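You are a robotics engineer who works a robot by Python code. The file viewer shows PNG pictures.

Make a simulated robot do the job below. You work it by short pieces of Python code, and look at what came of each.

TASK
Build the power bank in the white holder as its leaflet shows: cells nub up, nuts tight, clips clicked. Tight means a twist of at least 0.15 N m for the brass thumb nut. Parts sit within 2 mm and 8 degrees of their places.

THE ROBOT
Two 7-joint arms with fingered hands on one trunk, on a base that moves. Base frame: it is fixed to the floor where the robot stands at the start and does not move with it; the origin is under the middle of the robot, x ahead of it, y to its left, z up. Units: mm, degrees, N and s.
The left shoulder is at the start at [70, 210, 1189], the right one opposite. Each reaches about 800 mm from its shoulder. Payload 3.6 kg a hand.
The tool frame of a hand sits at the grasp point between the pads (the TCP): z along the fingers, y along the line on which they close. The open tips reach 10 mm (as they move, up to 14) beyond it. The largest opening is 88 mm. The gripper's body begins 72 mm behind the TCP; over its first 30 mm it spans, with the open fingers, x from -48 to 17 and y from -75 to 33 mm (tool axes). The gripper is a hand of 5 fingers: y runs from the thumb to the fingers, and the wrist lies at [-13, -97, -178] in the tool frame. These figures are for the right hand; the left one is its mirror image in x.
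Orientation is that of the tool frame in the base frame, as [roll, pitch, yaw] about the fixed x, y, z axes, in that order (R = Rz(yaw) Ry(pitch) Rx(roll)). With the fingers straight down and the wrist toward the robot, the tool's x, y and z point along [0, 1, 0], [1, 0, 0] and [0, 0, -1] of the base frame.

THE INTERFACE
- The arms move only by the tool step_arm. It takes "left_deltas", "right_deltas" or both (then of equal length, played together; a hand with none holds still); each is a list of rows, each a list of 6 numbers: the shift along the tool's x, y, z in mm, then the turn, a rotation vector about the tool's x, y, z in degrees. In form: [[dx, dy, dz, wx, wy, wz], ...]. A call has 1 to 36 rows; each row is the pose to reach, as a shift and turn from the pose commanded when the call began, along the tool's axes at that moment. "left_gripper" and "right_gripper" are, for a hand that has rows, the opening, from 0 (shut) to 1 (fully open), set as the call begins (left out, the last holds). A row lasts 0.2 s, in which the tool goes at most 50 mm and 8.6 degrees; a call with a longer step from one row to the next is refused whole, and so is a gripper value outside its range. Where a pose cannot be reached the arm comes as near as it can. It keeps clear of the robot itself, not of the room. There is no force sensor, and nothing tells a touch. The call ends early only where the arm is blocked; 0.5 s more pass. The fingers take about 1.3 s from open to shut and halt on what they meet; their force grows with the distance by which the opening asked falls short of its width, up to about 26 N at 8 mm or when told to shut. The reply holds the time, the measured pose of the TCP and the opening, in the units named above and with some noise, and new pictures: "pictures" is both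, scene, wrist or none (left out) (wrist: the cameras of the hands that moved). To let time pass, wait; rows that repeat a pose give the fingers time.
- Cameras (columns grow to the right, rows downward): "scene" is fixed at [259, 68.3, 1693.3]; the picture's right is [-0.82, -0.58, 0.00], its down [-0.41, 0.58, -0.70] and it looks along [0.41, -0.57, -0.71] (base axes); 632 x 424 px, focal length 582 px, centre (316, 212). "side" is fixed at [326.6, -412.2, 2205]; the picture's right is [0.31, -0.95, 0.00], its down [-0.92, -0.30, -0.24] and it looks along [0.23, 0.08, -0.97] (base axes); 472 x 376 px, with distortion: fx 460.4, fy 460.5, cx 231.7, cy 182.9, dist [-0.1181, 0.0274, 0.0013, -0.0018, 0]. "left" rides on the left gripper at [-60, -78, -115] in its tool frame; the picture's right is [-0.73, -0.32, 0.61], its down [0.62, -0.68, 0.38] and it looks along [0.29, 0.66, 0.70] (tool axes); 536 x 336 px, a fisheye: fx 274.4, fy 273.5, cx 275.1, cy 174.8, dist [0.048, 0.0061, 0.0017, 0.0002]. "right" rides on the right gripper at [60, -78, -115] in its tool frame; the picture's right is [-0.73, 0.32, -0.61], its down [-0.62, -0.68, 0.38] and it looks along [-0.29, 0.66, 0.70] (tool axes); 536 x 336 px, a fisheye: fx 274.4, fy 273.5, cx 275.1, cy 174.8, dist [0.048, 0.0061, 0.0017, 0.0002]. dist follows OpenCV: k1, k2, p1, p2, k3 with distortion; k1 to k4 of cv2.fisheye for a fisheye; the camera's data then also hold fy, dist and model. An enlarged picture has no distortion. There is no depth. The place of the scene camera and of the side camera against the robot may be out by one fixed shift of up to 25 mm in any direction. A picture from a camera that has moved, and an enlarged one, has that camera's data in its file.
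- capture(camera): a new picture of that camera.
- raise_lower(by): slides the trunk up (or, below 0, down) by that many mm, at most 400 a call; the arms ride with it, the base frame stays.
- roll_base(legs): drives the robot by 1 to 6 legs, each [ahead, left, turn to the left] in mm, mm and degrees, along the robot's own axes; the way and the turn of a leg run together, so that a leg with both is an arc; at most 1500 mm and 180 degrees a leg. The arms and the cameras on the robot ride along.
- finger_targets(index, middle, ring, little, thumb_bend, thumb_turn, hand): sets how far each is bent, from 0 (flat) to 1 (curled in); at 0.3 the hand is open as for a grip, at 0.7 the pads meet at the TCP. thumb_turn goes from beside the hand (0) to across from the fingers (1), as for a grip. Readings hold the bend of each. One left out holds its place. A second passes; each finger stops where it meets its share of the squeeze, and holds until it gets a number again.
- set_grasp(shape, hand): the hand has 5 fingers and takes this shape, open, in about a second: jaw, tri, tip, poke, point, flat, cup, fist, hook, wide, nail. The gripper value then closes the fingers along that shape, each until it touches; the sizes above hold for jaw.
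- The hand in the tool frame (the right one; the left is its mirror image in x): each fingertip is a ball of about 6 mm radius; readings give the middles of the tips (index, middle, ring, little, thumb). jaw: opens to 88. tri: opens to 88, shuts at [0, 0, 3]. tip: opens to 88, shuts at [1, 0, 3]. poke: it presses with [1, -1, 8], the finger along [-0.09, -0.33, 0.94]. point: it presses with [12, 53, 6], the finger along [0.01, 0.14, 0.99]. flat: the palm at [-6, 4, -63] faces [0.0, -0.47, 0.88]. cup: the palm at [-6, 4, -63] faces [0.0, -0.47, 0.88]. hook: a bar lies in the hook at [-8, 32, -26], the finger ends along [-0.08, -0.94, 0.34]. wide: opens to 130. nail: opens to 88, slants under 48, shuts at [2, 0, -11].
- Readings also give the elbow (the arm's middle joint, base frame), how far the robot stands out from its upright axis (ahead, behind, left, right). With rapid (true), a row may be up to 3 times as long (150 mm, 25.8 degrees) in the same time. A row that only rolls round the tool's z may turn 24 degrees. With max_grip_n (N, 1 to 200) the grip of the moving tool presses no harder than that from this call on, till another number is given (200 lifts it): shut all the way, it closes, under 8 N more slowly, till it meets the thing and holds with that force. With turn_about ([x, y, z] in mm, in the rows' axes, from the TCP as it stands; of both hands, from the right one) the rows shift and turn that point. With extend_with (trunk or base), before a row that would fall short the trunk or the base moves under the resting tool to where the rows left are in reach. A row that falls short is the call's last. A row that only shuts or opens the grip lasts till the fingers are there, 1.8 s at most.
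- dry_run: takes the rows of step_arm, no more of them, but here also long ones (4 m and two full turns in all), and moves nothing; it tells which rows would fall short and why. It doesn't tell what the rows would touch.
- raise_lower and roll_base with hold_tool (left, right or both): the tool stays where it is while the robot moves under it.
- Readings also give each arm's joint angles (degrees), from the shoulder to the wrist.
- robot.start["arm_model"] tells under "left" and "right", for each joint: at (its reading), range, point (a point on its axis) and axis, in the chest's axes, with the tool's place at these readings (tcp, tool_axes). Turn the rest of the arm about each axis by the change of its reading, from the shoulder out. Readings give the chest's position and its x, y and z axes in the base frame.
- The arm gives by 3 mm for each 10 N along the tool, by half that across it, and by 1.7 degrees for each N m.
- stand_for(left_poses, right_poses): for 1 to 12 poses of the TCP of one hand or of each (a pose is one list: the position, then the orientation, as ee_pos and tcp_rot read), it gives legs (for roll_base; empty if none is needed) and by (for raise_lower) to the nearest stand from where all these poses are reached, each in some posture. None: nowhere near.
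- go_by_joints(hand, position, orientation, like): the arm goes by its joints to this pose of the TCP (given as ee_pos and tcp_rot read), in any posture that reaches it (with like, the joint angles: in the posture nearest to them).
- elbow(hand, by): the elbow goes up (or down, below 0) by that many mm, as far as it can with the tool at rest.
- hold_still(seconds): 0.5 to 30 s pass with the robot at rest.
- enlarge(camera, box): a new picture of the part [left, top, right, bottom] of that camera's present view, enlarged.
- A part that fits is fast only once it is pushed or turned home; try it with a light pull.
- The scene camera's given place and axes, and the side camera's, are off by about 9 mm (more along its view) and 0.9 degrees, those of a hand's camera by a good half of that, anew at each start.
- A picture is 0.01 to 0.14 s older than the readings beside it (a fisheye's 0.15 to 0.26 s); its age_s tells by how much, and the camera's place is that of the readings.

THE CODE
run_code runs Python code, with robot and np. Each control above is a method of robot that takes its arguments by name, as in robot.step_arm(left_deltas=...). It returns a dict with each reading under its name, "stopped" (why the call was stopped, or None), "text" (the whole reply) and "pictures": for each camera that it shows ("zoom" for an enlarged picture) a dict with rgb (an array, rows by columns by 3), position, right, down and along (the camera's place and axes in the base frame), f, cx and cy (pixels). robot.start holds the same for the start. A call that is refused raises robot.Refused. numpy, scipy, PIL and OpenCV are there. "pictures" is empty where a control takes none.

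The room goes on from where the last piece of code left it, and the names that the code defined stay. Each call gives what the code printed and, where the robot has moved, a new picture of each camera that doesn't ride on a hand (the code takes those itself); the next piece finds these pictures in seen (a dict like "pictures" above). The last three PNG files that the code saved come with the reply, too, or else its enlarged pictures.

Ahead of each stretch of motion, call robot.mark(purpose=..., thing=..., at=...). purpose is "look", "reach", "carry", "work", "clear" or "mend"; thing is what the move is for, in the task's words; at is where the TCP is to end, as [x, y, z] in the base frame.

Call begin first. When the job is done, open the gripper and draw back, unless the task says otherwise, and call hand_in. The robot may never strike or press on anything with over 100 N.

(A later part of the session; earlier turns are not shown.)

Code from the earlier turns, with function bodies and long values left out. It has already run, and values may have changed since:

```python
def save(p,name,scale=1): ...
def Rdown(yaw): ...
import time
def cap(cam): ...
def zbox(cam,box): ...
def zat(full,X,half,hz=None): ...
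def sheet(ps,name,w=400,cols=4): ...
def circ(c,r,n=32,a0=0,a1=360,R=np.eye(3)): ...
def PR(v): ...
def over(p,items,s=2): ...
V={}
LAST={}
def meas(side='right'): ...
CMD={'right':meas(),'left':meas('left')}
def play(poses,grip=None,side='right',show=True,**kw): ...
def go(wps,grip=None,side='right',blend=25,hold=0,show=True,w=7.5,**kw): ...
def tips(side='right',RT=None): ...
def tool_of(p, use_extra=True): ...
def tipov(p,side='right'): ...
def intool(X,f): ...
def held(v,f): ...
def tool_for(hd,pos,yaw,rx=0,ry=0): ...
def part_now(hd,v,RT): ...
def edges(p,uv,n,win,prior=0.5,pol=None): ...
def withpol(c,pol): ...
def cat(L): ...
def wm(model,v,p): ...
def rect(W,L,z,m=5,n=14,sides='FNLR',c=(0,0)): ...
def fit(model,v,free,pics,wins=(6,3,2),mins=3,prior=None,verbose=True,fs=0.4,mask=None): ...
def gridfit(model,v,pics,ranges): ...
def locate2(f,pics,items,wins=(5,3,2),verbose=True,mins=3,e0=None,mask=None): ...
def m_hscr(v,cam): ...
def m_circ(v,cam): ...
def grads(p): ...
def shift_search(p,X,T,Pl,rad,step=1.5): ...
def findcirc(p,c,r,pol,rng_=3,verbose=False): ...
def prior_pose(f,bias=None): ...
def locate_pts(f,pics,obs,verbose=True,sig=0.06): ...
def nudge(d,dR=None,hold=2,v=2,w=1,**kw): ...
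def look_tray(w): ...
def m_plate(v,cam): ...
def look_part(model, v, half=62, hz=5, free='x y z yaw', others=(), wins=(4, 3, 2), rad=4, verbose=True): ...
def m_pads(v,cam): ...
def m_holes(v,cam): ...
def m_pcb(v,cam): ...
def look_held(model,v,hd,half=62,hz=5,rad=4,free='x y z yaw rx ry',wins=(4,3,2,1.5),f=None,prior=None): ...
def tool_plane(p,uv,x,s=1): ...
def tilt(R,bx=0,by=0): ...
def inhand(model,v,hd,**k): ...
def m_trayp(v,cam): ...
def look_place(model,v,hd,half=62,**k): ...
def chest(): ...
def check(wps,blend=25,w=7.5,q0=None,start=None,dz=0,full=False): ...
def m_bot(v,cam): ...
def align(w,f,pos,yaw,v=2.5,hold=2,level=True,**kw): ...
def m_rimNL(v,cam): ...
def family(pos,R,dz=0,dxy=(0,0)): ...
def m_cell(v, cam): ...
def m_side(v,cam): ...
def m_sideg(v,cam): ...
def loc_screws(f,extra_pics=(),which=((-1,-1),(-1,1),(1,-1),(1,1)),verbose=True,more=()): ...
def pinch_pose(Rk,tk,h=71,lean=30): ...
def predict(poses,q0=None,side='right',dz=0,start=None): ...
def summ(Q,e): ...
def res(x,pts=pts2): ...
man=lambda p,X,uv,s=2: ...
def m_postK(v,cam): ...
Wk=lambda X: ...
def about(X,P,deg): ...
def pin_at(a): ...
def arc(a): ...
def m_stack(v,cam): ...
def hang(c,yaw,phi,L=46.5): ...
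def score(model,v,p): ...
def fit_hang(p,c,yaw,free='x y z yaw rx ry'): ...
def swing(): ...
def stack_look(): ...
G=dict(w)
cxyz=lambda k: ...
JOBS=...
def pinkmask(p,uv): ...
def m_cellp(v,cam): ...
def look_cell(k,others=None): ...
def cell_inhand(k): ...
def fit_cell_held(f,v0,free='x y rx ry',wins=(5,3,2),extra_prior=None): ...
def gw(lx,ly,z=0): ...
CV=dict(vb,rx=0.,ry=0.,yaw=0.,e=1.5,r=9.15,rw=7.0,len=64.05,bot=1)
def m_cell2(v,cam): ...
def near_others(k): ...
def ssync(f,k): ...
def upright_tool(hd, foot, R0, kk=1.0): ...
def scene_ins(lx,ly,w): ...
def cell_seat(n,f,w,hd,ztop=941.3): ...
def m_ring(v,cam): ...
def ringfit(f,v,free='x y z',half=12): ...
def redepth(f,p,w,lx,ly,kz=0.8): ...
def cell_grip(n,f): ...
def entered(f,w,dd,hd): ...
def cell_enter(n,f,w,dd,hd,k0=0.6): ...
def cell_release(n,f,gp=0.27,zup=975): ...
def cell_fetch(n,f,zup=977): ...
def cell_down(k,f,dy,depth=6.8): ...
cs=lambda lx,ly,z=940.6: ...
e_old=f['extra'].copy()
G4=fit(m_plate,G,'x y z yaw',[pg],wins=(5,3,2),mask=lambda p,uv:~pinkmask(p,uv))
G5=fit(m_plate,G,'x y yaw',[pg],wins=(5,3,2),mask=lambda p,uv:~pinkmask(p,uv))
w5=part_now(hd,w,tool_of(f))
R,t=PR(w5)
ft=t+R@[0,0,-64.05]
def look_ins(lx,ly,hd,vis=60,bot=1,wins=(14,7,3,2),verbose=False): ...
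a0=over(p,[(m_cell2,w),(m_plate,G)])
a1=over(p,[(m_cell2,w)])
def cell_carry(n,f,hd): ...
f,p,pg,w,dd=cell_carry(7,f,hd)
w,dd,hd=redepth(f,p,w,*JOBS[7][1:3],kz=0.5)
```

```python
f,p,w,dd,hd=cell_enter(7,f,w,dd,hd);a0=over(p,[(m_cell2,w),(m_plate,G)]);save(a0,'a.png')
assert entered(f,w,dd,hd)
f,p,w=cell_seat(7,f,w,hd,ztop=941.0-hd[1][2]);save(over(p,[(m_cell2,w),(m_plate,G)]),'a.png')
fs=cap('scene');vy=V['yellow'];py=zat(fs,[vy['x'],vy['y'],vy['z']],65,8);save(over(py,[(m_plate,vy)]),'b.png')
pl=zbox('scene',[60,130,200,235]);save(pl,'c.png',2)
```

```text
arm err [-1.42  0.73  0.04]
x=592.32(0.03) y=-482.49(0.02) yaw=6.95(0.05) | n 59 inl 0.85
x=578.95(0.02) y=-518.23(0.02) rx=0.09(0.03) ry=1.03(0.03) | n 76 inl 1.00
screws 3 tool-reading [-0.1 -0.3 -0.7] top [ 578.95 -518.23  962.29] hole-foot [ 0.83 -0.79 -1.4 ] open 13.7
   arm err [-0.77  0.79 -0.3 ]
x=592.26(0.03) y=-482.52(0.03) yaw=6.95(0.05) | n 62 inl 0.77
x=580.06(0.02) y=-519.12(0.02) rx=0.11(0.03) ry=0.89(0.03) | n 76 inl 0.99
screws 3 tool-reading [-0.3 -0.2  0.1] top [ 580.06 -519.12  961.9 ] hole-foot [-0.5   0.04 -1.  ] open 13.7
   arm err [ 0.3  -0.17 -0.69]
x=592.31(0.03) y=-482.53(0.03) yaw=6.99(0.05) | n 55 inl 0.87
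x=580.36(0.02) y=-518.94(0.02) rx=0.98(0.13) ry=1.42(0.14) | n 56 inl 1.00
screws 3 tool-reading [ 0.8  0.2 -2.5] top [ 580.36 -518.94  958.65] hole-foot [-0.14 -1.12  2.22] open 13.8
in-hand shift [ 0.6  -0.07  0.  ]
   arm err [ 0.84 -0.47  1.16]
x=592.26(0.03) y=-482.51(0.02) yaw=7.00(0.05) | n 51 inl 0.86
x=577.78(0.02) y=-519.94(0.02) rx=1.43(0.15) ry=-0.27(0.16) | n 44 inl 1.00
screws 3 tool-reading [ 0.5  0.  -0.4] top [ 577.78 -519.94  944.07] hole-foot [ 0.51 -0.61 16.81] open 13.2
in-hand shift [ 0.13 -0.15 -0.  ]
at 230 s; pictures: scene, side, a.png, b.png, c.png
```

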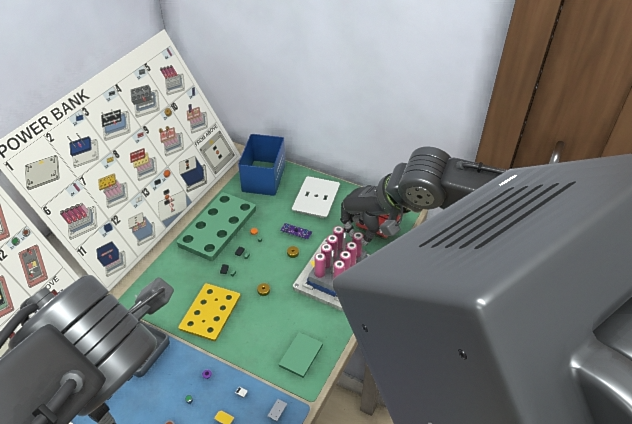

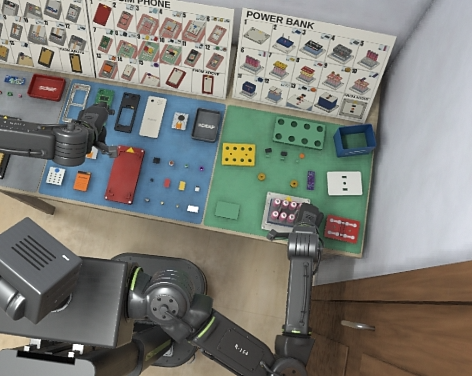

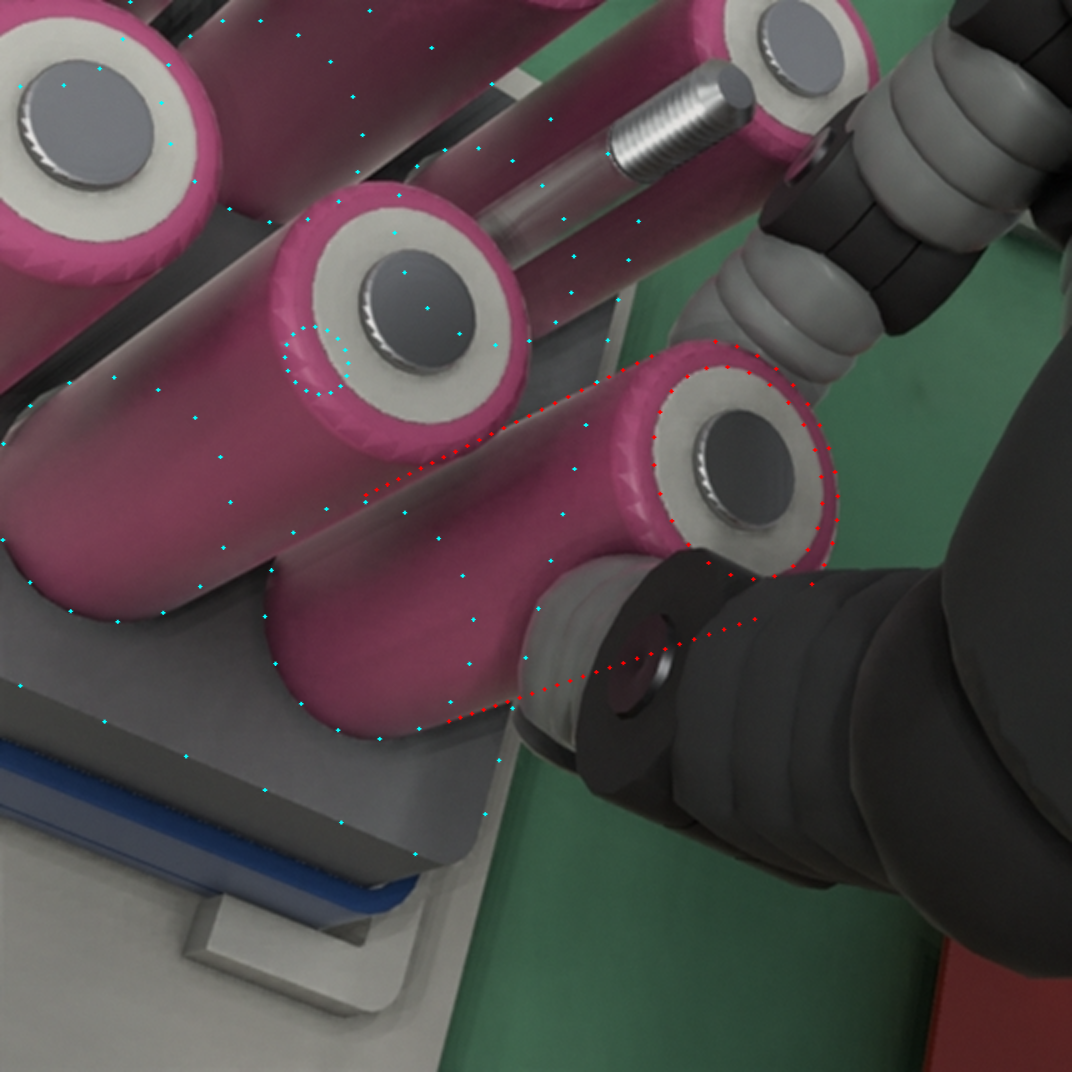

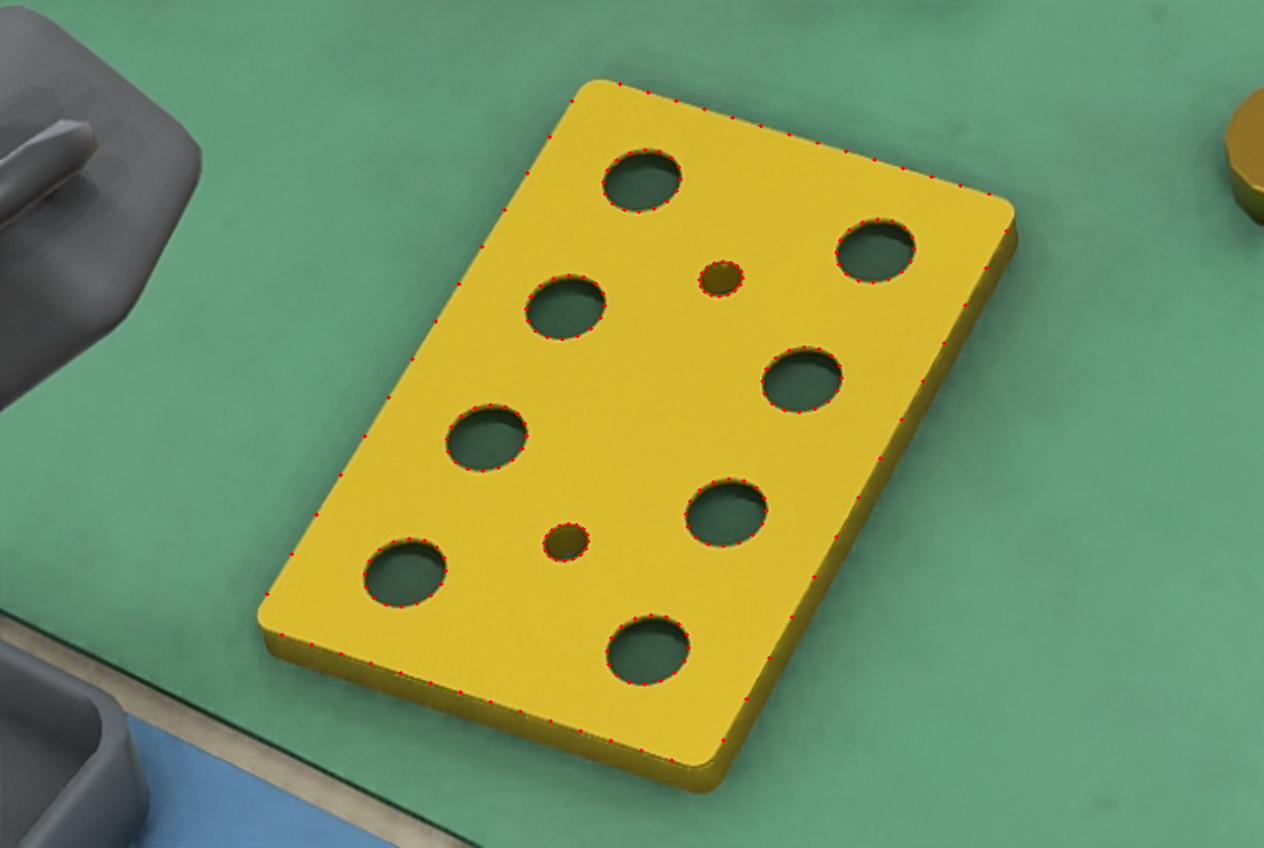

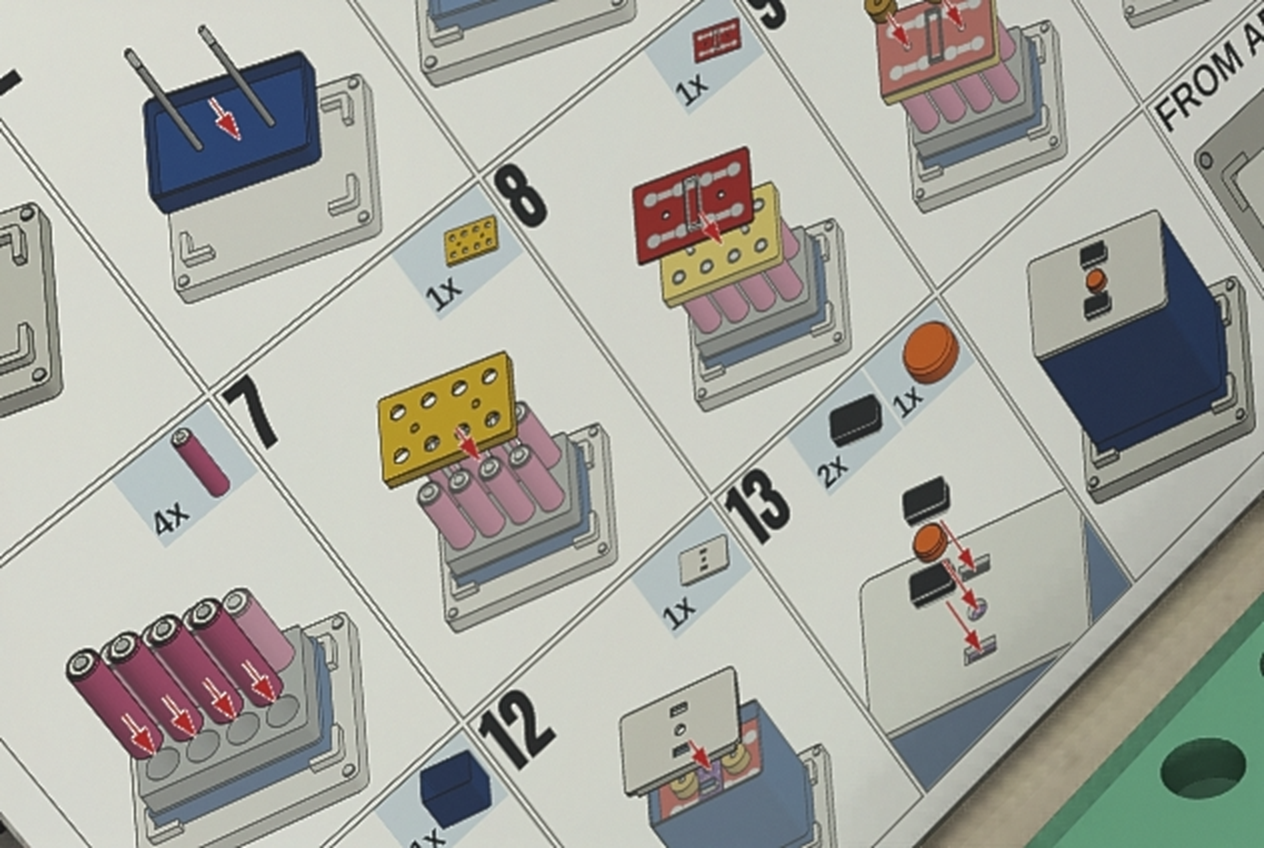

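```python
vy=V['yellow'];cy=np.array([vy['x'],vy['y'],vy['z']]);Ry=Rdown(vy['yaw'])
t0=tool_of(f)[1];P=cy+[0,0,22]
w1=[(np.r_[t0[:2],965],None,10),(np.r_[t0[:2],985]+[6,12,0],None,16)]
w2=[(np.r_[t0[:2],985]+[55,110,0],Rdown(6),36),(P+[-8,-14,22],Ry,36),(P,Ry,14)]
Q=check(w1,blend=8);Q=check(w2,blend=18,q0=Q[-1],start=(CMD['right'][0],w1[-1][0]))
assert np.abs(Q[:,5]).min()>18
cell_release(7,f)
go(w1,blend=8,show=False)
robot.mark(purpose='reach',thing='yellow plate',at=list(map(float,P)))
go(w2,grip=0.93,blend=18,hold=2)
f,p=look_part(m_plate,vy);print(intool(cy,f),LAST['right_fingertips'])
save(over(p,[(m_plate,vy),tipov(p)]),'a.png')
fs=cap('scene');ps=zat(fs,gw(0,0,50),50,30);save(over(ps,[(m_ring,cs(lx,ly)) for _,lx,ly,_ in JOBS]),'b.png')
```

```text
rows 5 min|q6| 53 max step 2 margin 17 err 0.0 end q [ 116.  127. -116.  127.   63.  -60.   21.] elbow [ 197. -565. 1140.]
rows 11 min|q6| 34 max step 9 margin 5 err 0.0 end q [ 104.   65. -138.  110.   38.  -34.   75.] elbow [ 480. -514. 1239.]
   arm err [-0.76 -0.5   0.3 ]
t 235.4 stop None pos [723.5, -294.1, 890.9] rot [-180.0, 0.2, 105.1] open 81.0 q [91.4, 69.8, -121.7, 111.5, 38.8, -39.3, 67.6] elbow [464.6, -525.4, 1213.7] chest z 1224.7
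   off cmd [-1.42  1.46 -0.1 ] [-0.19 -0.05  0.05]
located n 169 inl 0.89 tool [ 722.24 -294.31  890.34] [-179.96    0.13  105.04] vs reading [-1.26 -0.21 -0.56]
[[-1.86  2.27 21.35]] [[-0.2, 47.2, 2.8], [-7.1, -2.9, -40.0], [-21.1, -5.8, -45.5], [-30.0, -6.1, -52.1], [-0.3, -48.2, 1.7]]
at 235 s; pictures: scene, side, a.png, b.png
```

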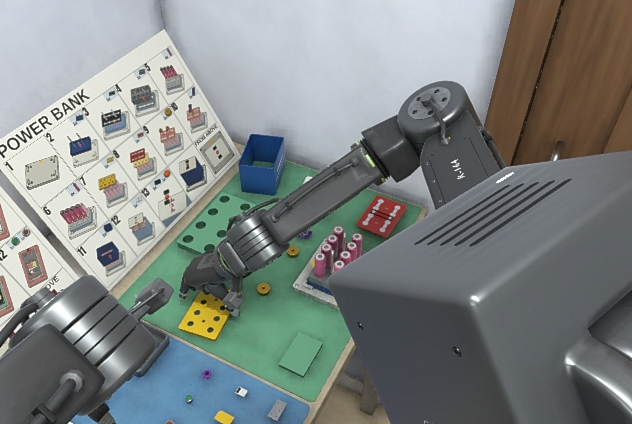

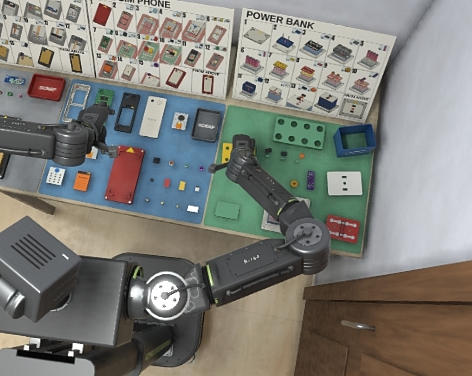

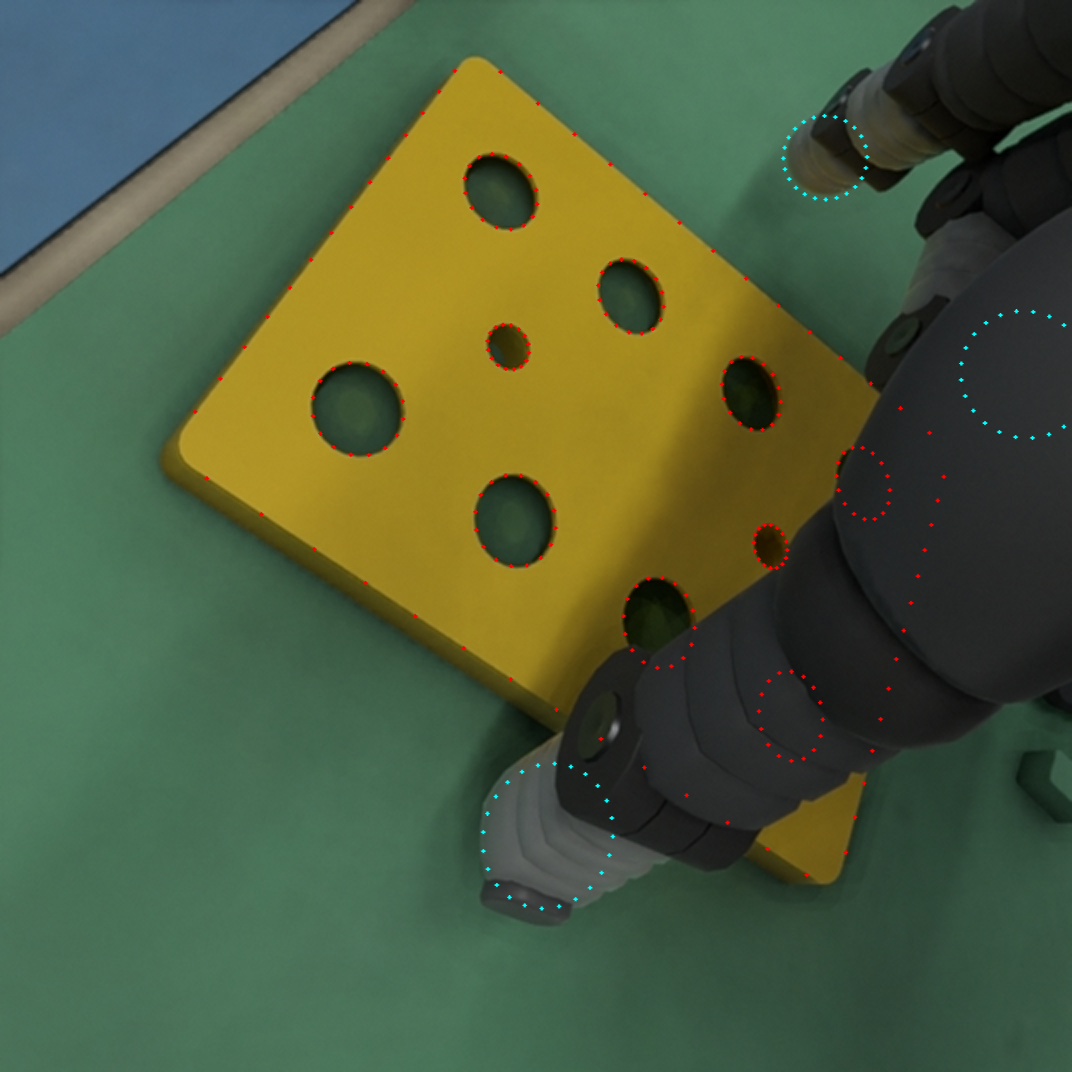

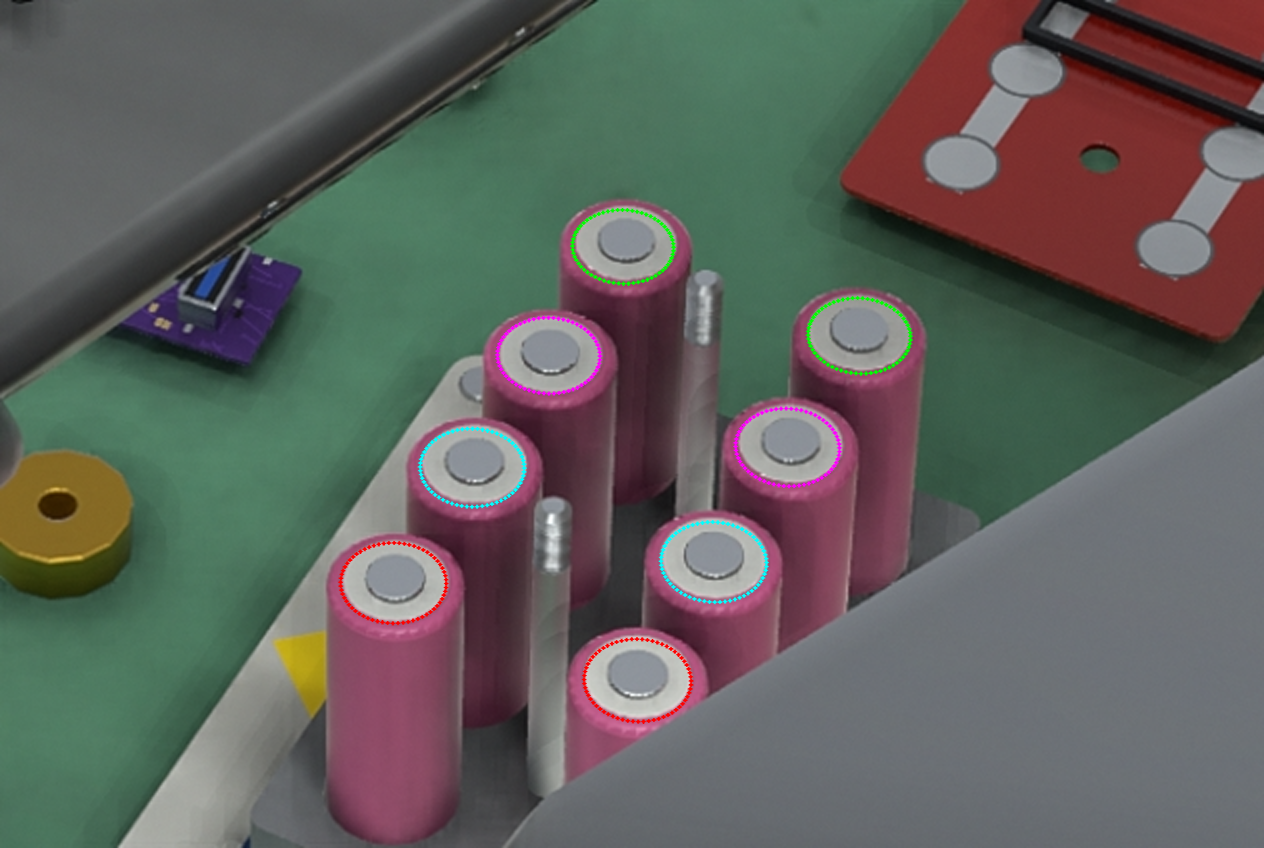

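```python
ssync(f,0.45);P=np.r_[cy[:2],870.9]-Ry@np.array([0.2,0.3,0]);R0,t0=CMD['right']
robot.mark(purpose='reach',thing='yellow plate',at=list(map(float,P)))
go([(np.r_[P[:2],882],Ry,6),(P,Ry,5)],blend=3,hold=2,show=False)
f,p=look_part(m_plate,vy);print(intool(cy,f),LAST['right_fingertips'],tips(RT=tool_of(f))[[0,4]])
save(over(p,[(m_plate,vy),tipov(p)]),'a.png')
```

```text
arm err [-2.68  1.25 -0.66]
located n 150 inl 0.87 tool [ 725.25 -295.28  872.25] [179.97   0.09 105.05] vs reading [-0.45  0.52  0.15]
[[-0.18 -0.4   3.26]] [[-0.2, 47.2, 2.8], [-7.1, -2.9, -40.0], [-21.1, -5.8, -45.5], [-30.0, -6.1, -52.1], [-0.3, -48.2, 1.7]] [[ 770.89 -283.22  869.48]
 [ 678.78 -308.09  870.53]]
at 237 s; pictures: scene, side, a.png
```

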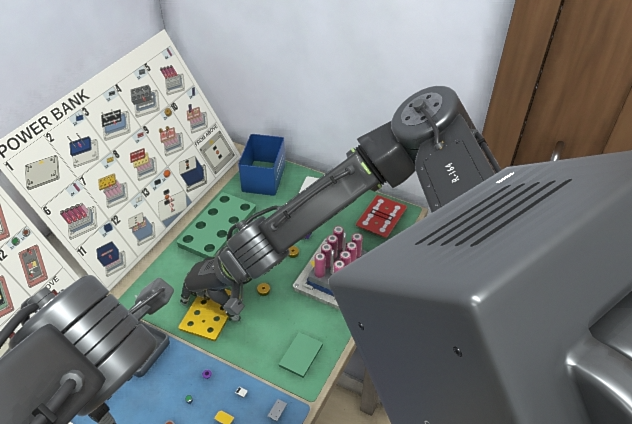

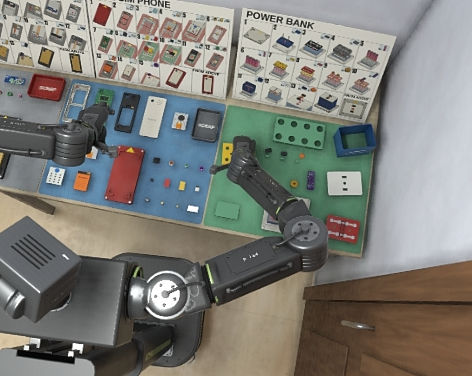

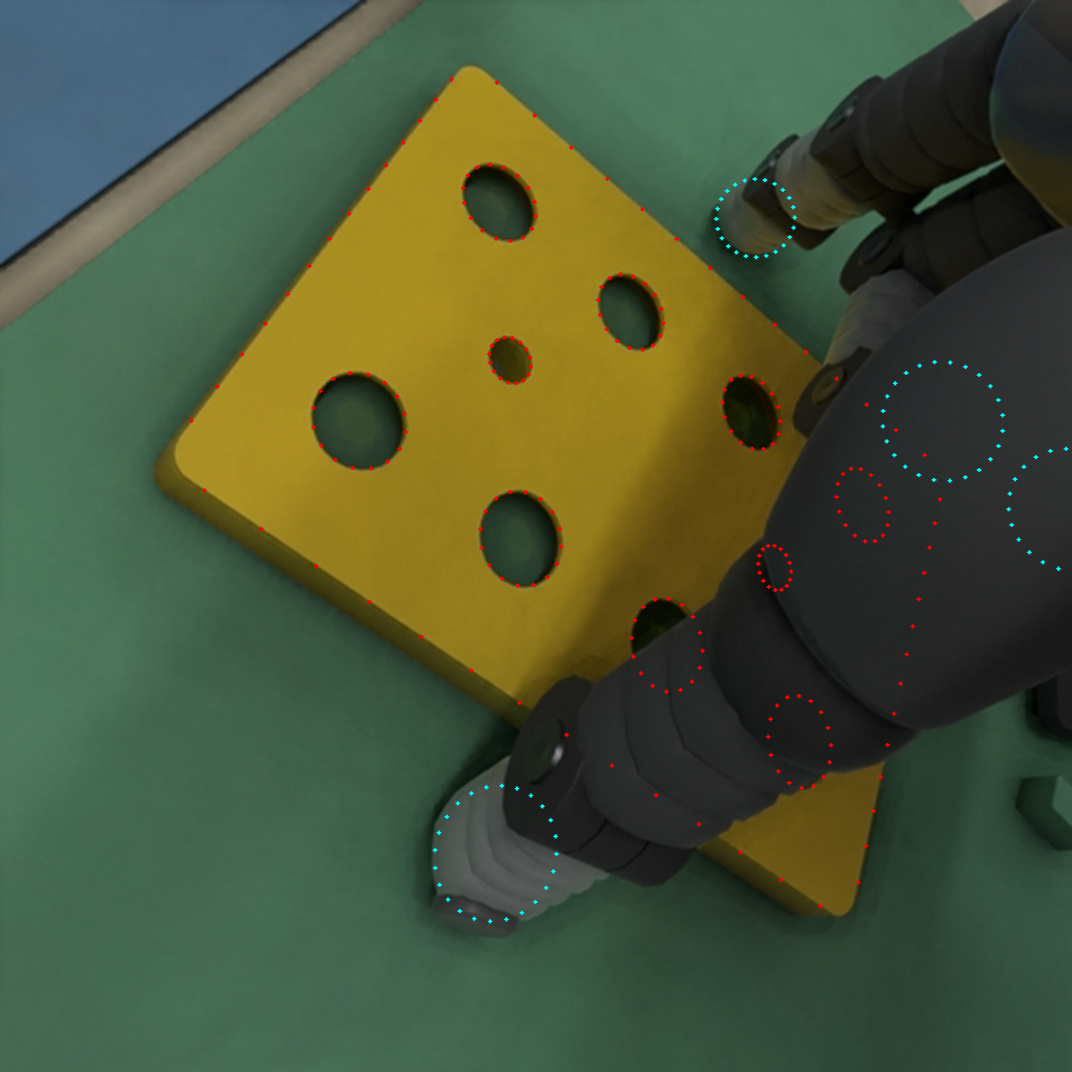

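```python
R0,t0=CMD['right']
play([(R0,t0-[0,0,1.0])]*2,grip=0.82,max_grip_n=9,show=False)
play([CMD['right']],grip=0.62,max_grip_n=9)
f,p=look_part(m_plate,vy);print(intool(cy,f),LAST['right_fingertips'],tips(RT=tool_of(f))[[0,4]])
save(over(p,[(m_plate,vy),tipov(p)]),'a.png')
fs=cap('scene');py=zat(fs,cy,65,20);vs=fit(m_plate,vy,'x y yaw rx ry',[py],wins=(6,3,2));save(over(py,[(m_plate,vs)]),'b.png')
```

```text
t 238.7 stop None pos [726.0, -295.8, 873.0] rot [179.9, 0.2, 105.1] open 75.8 q [88.0, 68.2, -121.1, 108.8, 35.8, -37.3, 70.0] elbow [469.7, -519.7, 1205.1] chest z 1224.5
   off cmd [1.32 0.03 3.1 ] [-0.17 -0.15  0.06]
located n 149 inl 0.77 tool [ 724.   -294.64  871.4 ] [179.72   0.08 104.98] vs reading [-2.    1.16 -1.6 ]
[[-1.13  0.64  2.41]] [[0.4, 38.0, 4.7], [-7.0, -3.1, -47.9], [-20.7, -5.9, -55.1], [-30.9, -5.1, -58.0], [-0.2, -38.8, 3.7]] [[ 760.62 -284.43  866.88]
 [ 686.59 -304.86  867.51]]
x=725.94(0.03) y=-295.55(0.03) yaw=15.16(0.06) rx=-0.00(0.10) ry=0.60(0.11) | n 159 inl 0.82
at 239 s; pictures: scene, side, a.png, b.png
```

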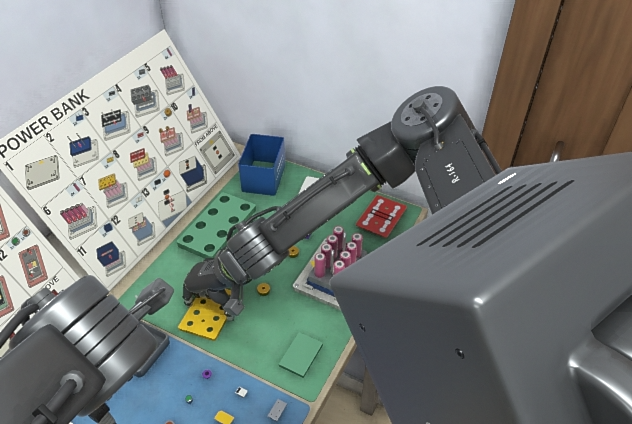

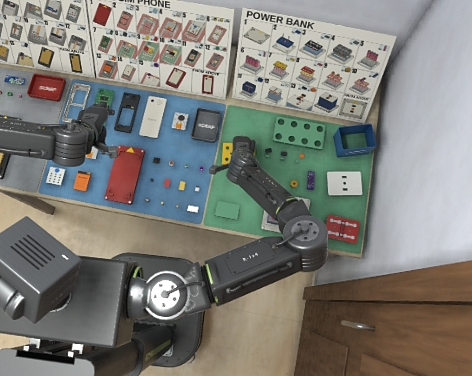

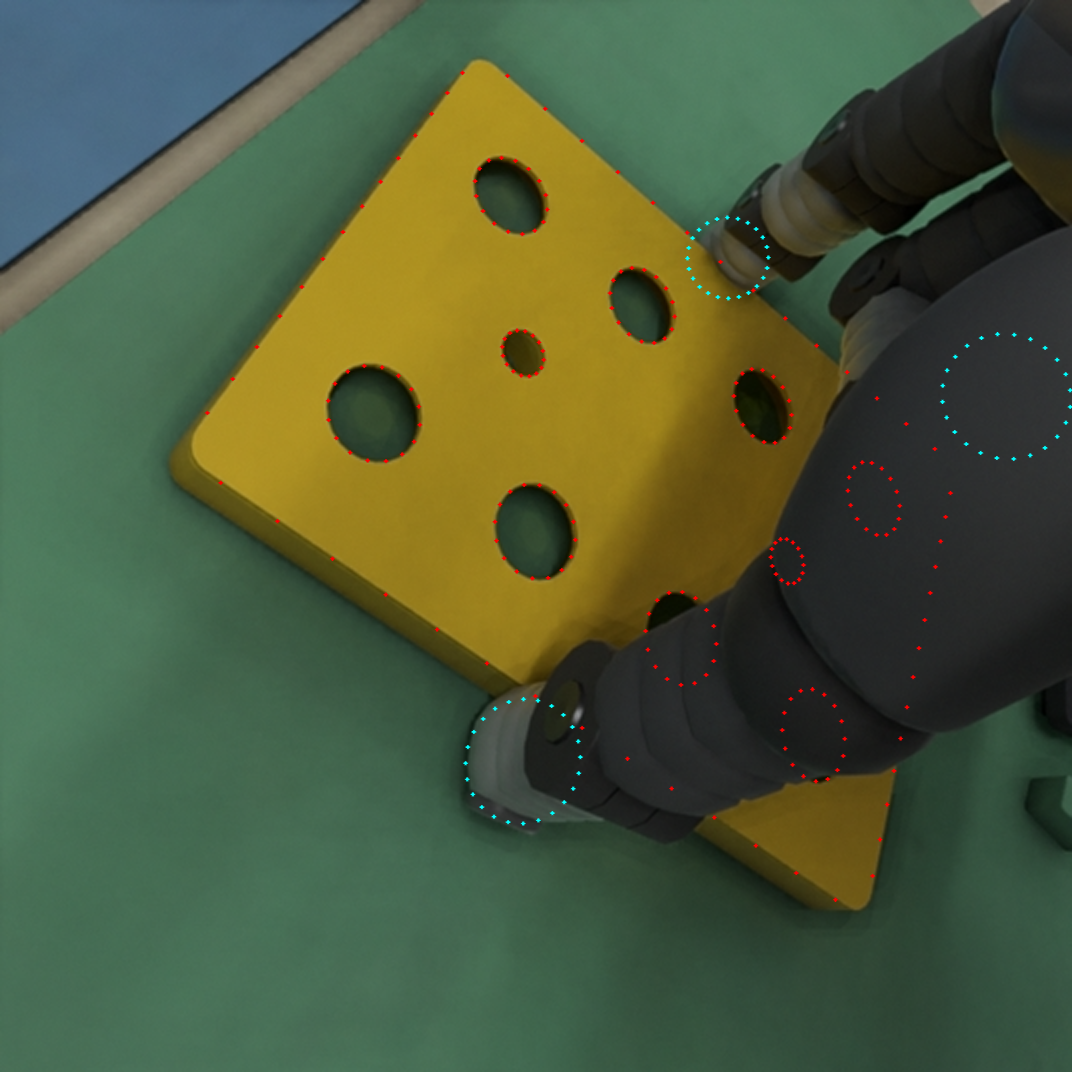

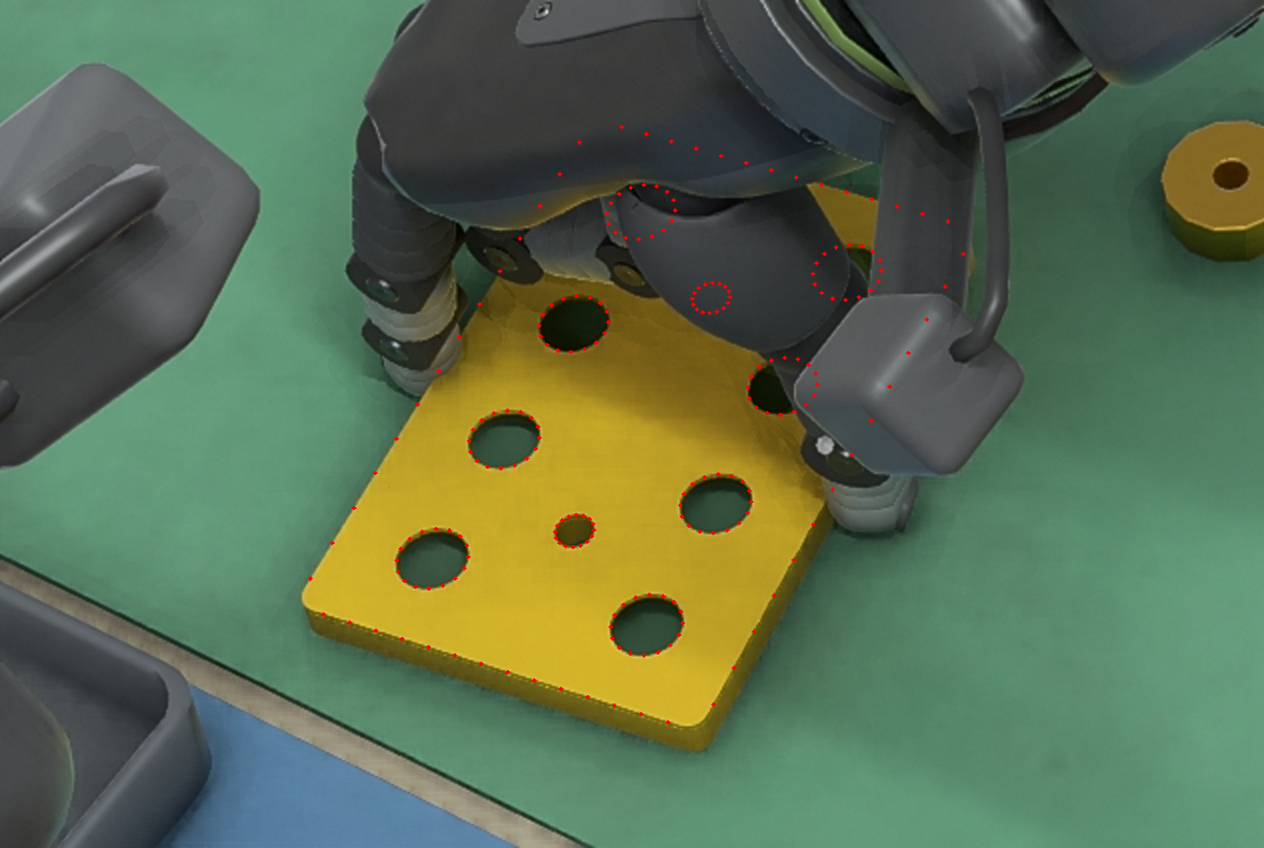

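```python
hd=held(vy,f);ssync(f,0.5);R0,t0=CMD['right']
robot.mark(purpose='carry',thing='yellow plate',at=list(map(float,t0+[0,0,20])))
go([(t0+[0,0,20],None,7)],hold=2,show=False)
f,p,w,hd=inhand(m_plate,vy,hd,wins=(8,5,3,2));save(over(p,[(m_plate,w),tipov(p)]),'a.png');print(LAST['right_opening'])
```

```text
arm err [-0.68  1.2   1.5 ]
x=725.70(0.07) y=-296.37(0.02) z=888.20(0.08) yaw=15.09(0.05) rx=0.25(0.09) ry=1.21(0.09) | n 149 inl 0.90
in hand [-1.16  0.75  2.49] [ 0.96  0.39 -0.02] [[0.4, 38.0, 4.7], [-7.3, -2.3, -49.8], [-21.5, -4.3, -55.2], [-29.9, -4.1, -59.1], [0.2, -36.7, 3.9]]
75.5
at 240 s; pictures: scene, side, a.png
```

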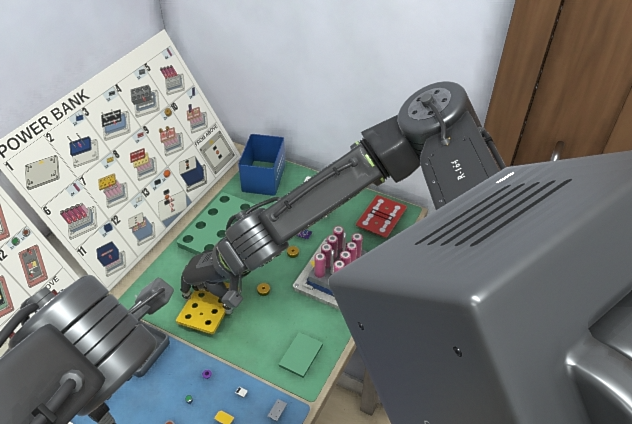

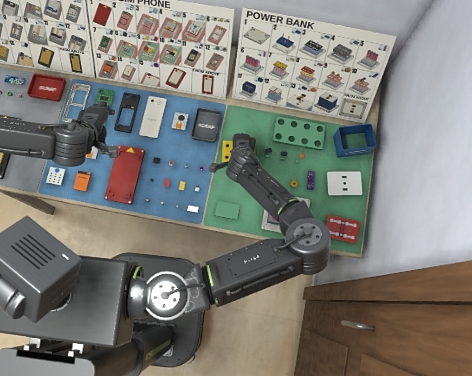

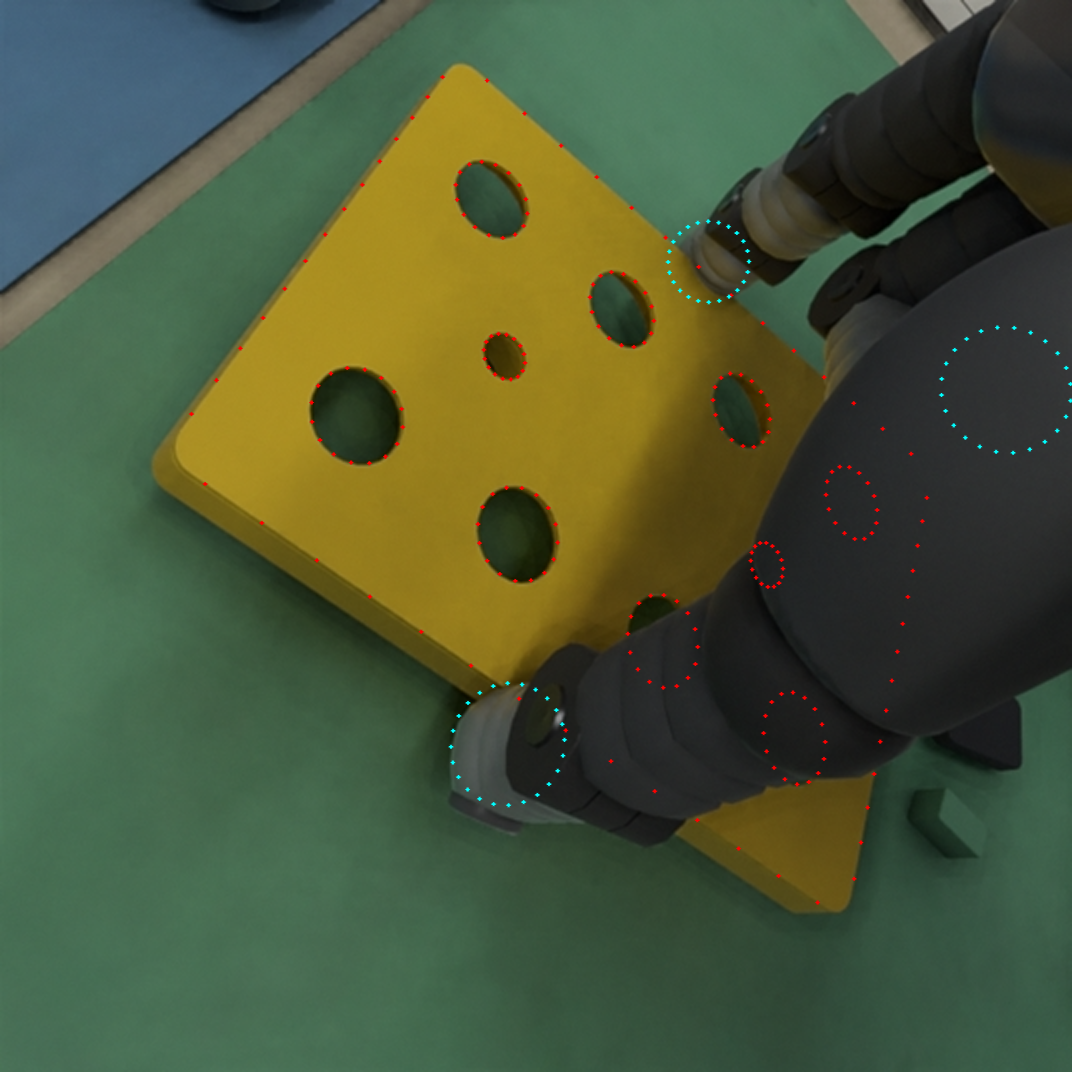

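```python
TG=np.array([592.45,-482.45]);R0,t0=CMD['right']
P,Rg=tool_for(hd,np.r_[TG,965.5],7.0)
wps=[(t0+[-6,-10,45],None,22),(np.r_[P[:2],985]+[52,85,0],Rg,34),(P+[3,6,14],Rg,28),(P,Rg,8)]
Q=check(wps,blend=22);assert np.abs(Q[:,5]).min()>18
robot.mark(purpose='carry',thing='yellow plate',at=list(map(float,P)))
go(wps,blend=22,hold=2)
f,p,w=look_place(m_plate,vy,hd);hd=held(w,f);print(hd[1])
def m_ptop(v,cam): return cat([circ((0,s*23,0),1.65,16) for s in(1,-1)])
PT=dict(x=TG[0],y=TG[1],z=953.4,yaw=7.0)
save(over(p,[(m_plate,w),(m_ptop,PT)]),'a.png')
fs=cap('scene');ps=zat(fs,gw(0,0,55),60,20);save(over(ps,[(m_plate,w),(m_ptop,PT)]),'b.png')
```

```text
rows 12 min|q6| 39 max step 7 margin 13 err 0.0 end q [ 100.  121. -112.  127.   65.  -45.   19.] elbow [ 214. -579. 1190.]
t 243.0 stop None pos [593.7, -482.7, 968.4] rot [178.6, 0.8, 97.2] open 75.5 q [103.3, 121.4, -114.4, 127.4, 64.6, -46.9, 18.0] elbow [213.6, -574.4, 1180.2] chest z 1225.8
   off cmd [ 2.19 -1.32  0.43] [-0.3  -0.2   0.29]
(-1, -1) r 3.04 q 0.92; (-1, 1) r 2.89 q 0.79; (1, -1) r 2.90 q 0.00; (1, 1) r 3.02 q 1.00; pts 3 max res 0.08 tool [ 593.36 -482.57  968.39] [178.59   0.6   97.17] vs reading [-0.34  0.13 -0.01]
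x=594.29(0.06) y=-483.70(0.03) z=965.90(0.07) yaw=7.32(0.05) rx=0.15(0.08) ry=0.21(0.07) | n 150 inl 0.88
[-1.21  0.73  2.52]
at 243 s; pictures: scene, side, a.png, b.png
```

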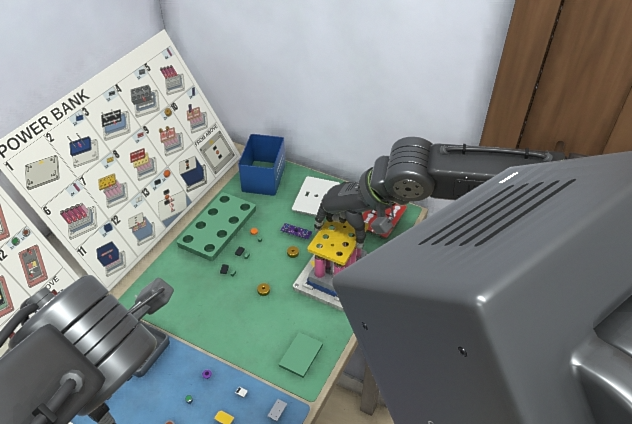

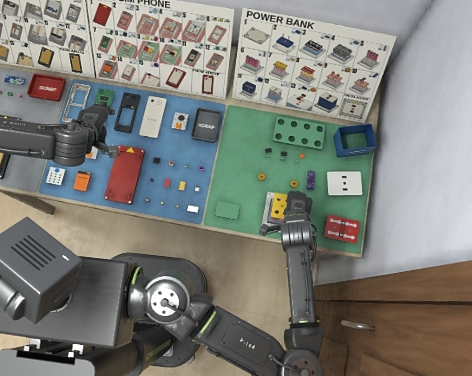

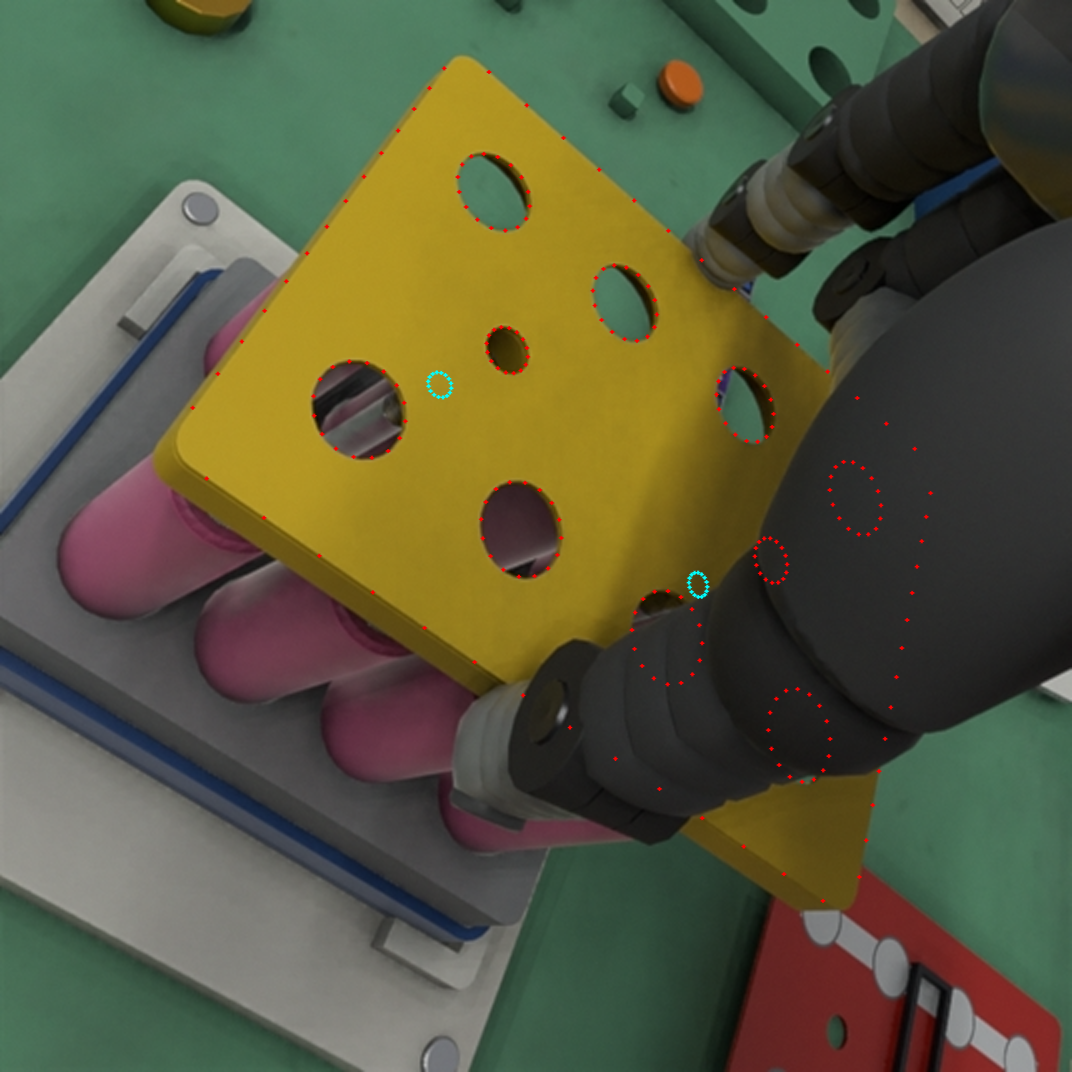

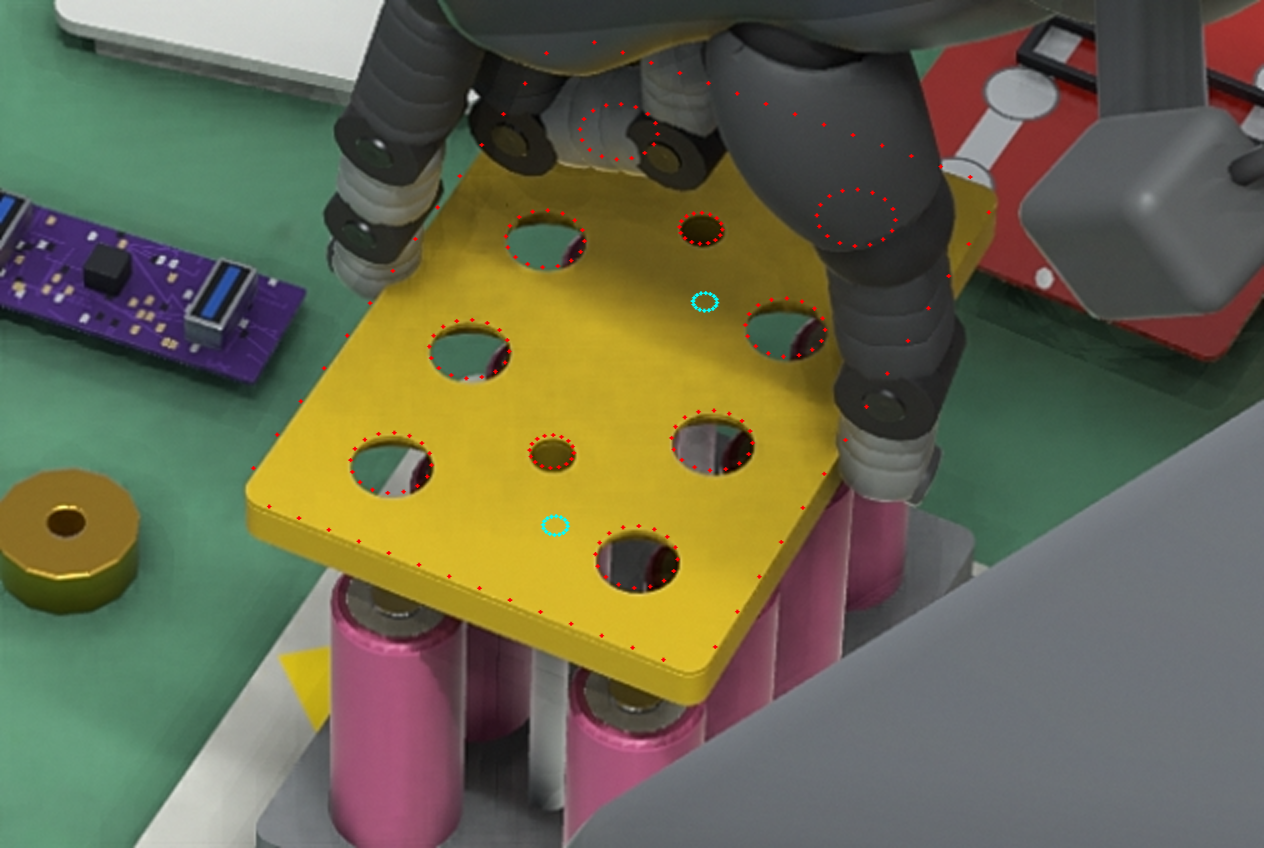

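```python
def align2(w,f,pos,yaw,k=0.6,v=2.5,hold=2,thing=None,**kw):
    hd=held(w,f);ssync(f,k);P,Rg=tool_for(hd,pos,yaw)
    if thing: robot.mark(purpose='carry',thing=thing,at=list(map(float,P)))
    go([(P,Rg,v)],hold=hold,w=1.5,show=False,**kw);return hd
hd=align2(w,f,np.r_[TG,961.6],7.0,k=0.55,thing='yellow plate')
f,p,w=look_place(m_plate,vy,hd);print(held(w,f)[1])
```

```text
arm err [ 1.84 -1.19  0.42]
(-1, -1) r 3.04 q 0.92; (-1, 1) r 2.90 q 0.75; (1, -1) r 2.90 q 0.00; (1, 1) r 3.02 q 1.00; pts 3 max res 0.07 tool [ 591.63 -481.87  963.76] [178.61   0.55  97.12] vs reading [ 0.53  0.73 -1.34]
x=592.62(0.06) y=-483.02(0.03) z=961.20(0.07) yaw=7.27(0.05) rx=0.17(0.08) ry=0.23(0.07) | n 151 inl 0.88
[-1.23  0.78  2.59]
at 244 s; pictures: scene, side, 879_zoom.png, 880_zoom.png, 881_zoom.png
```

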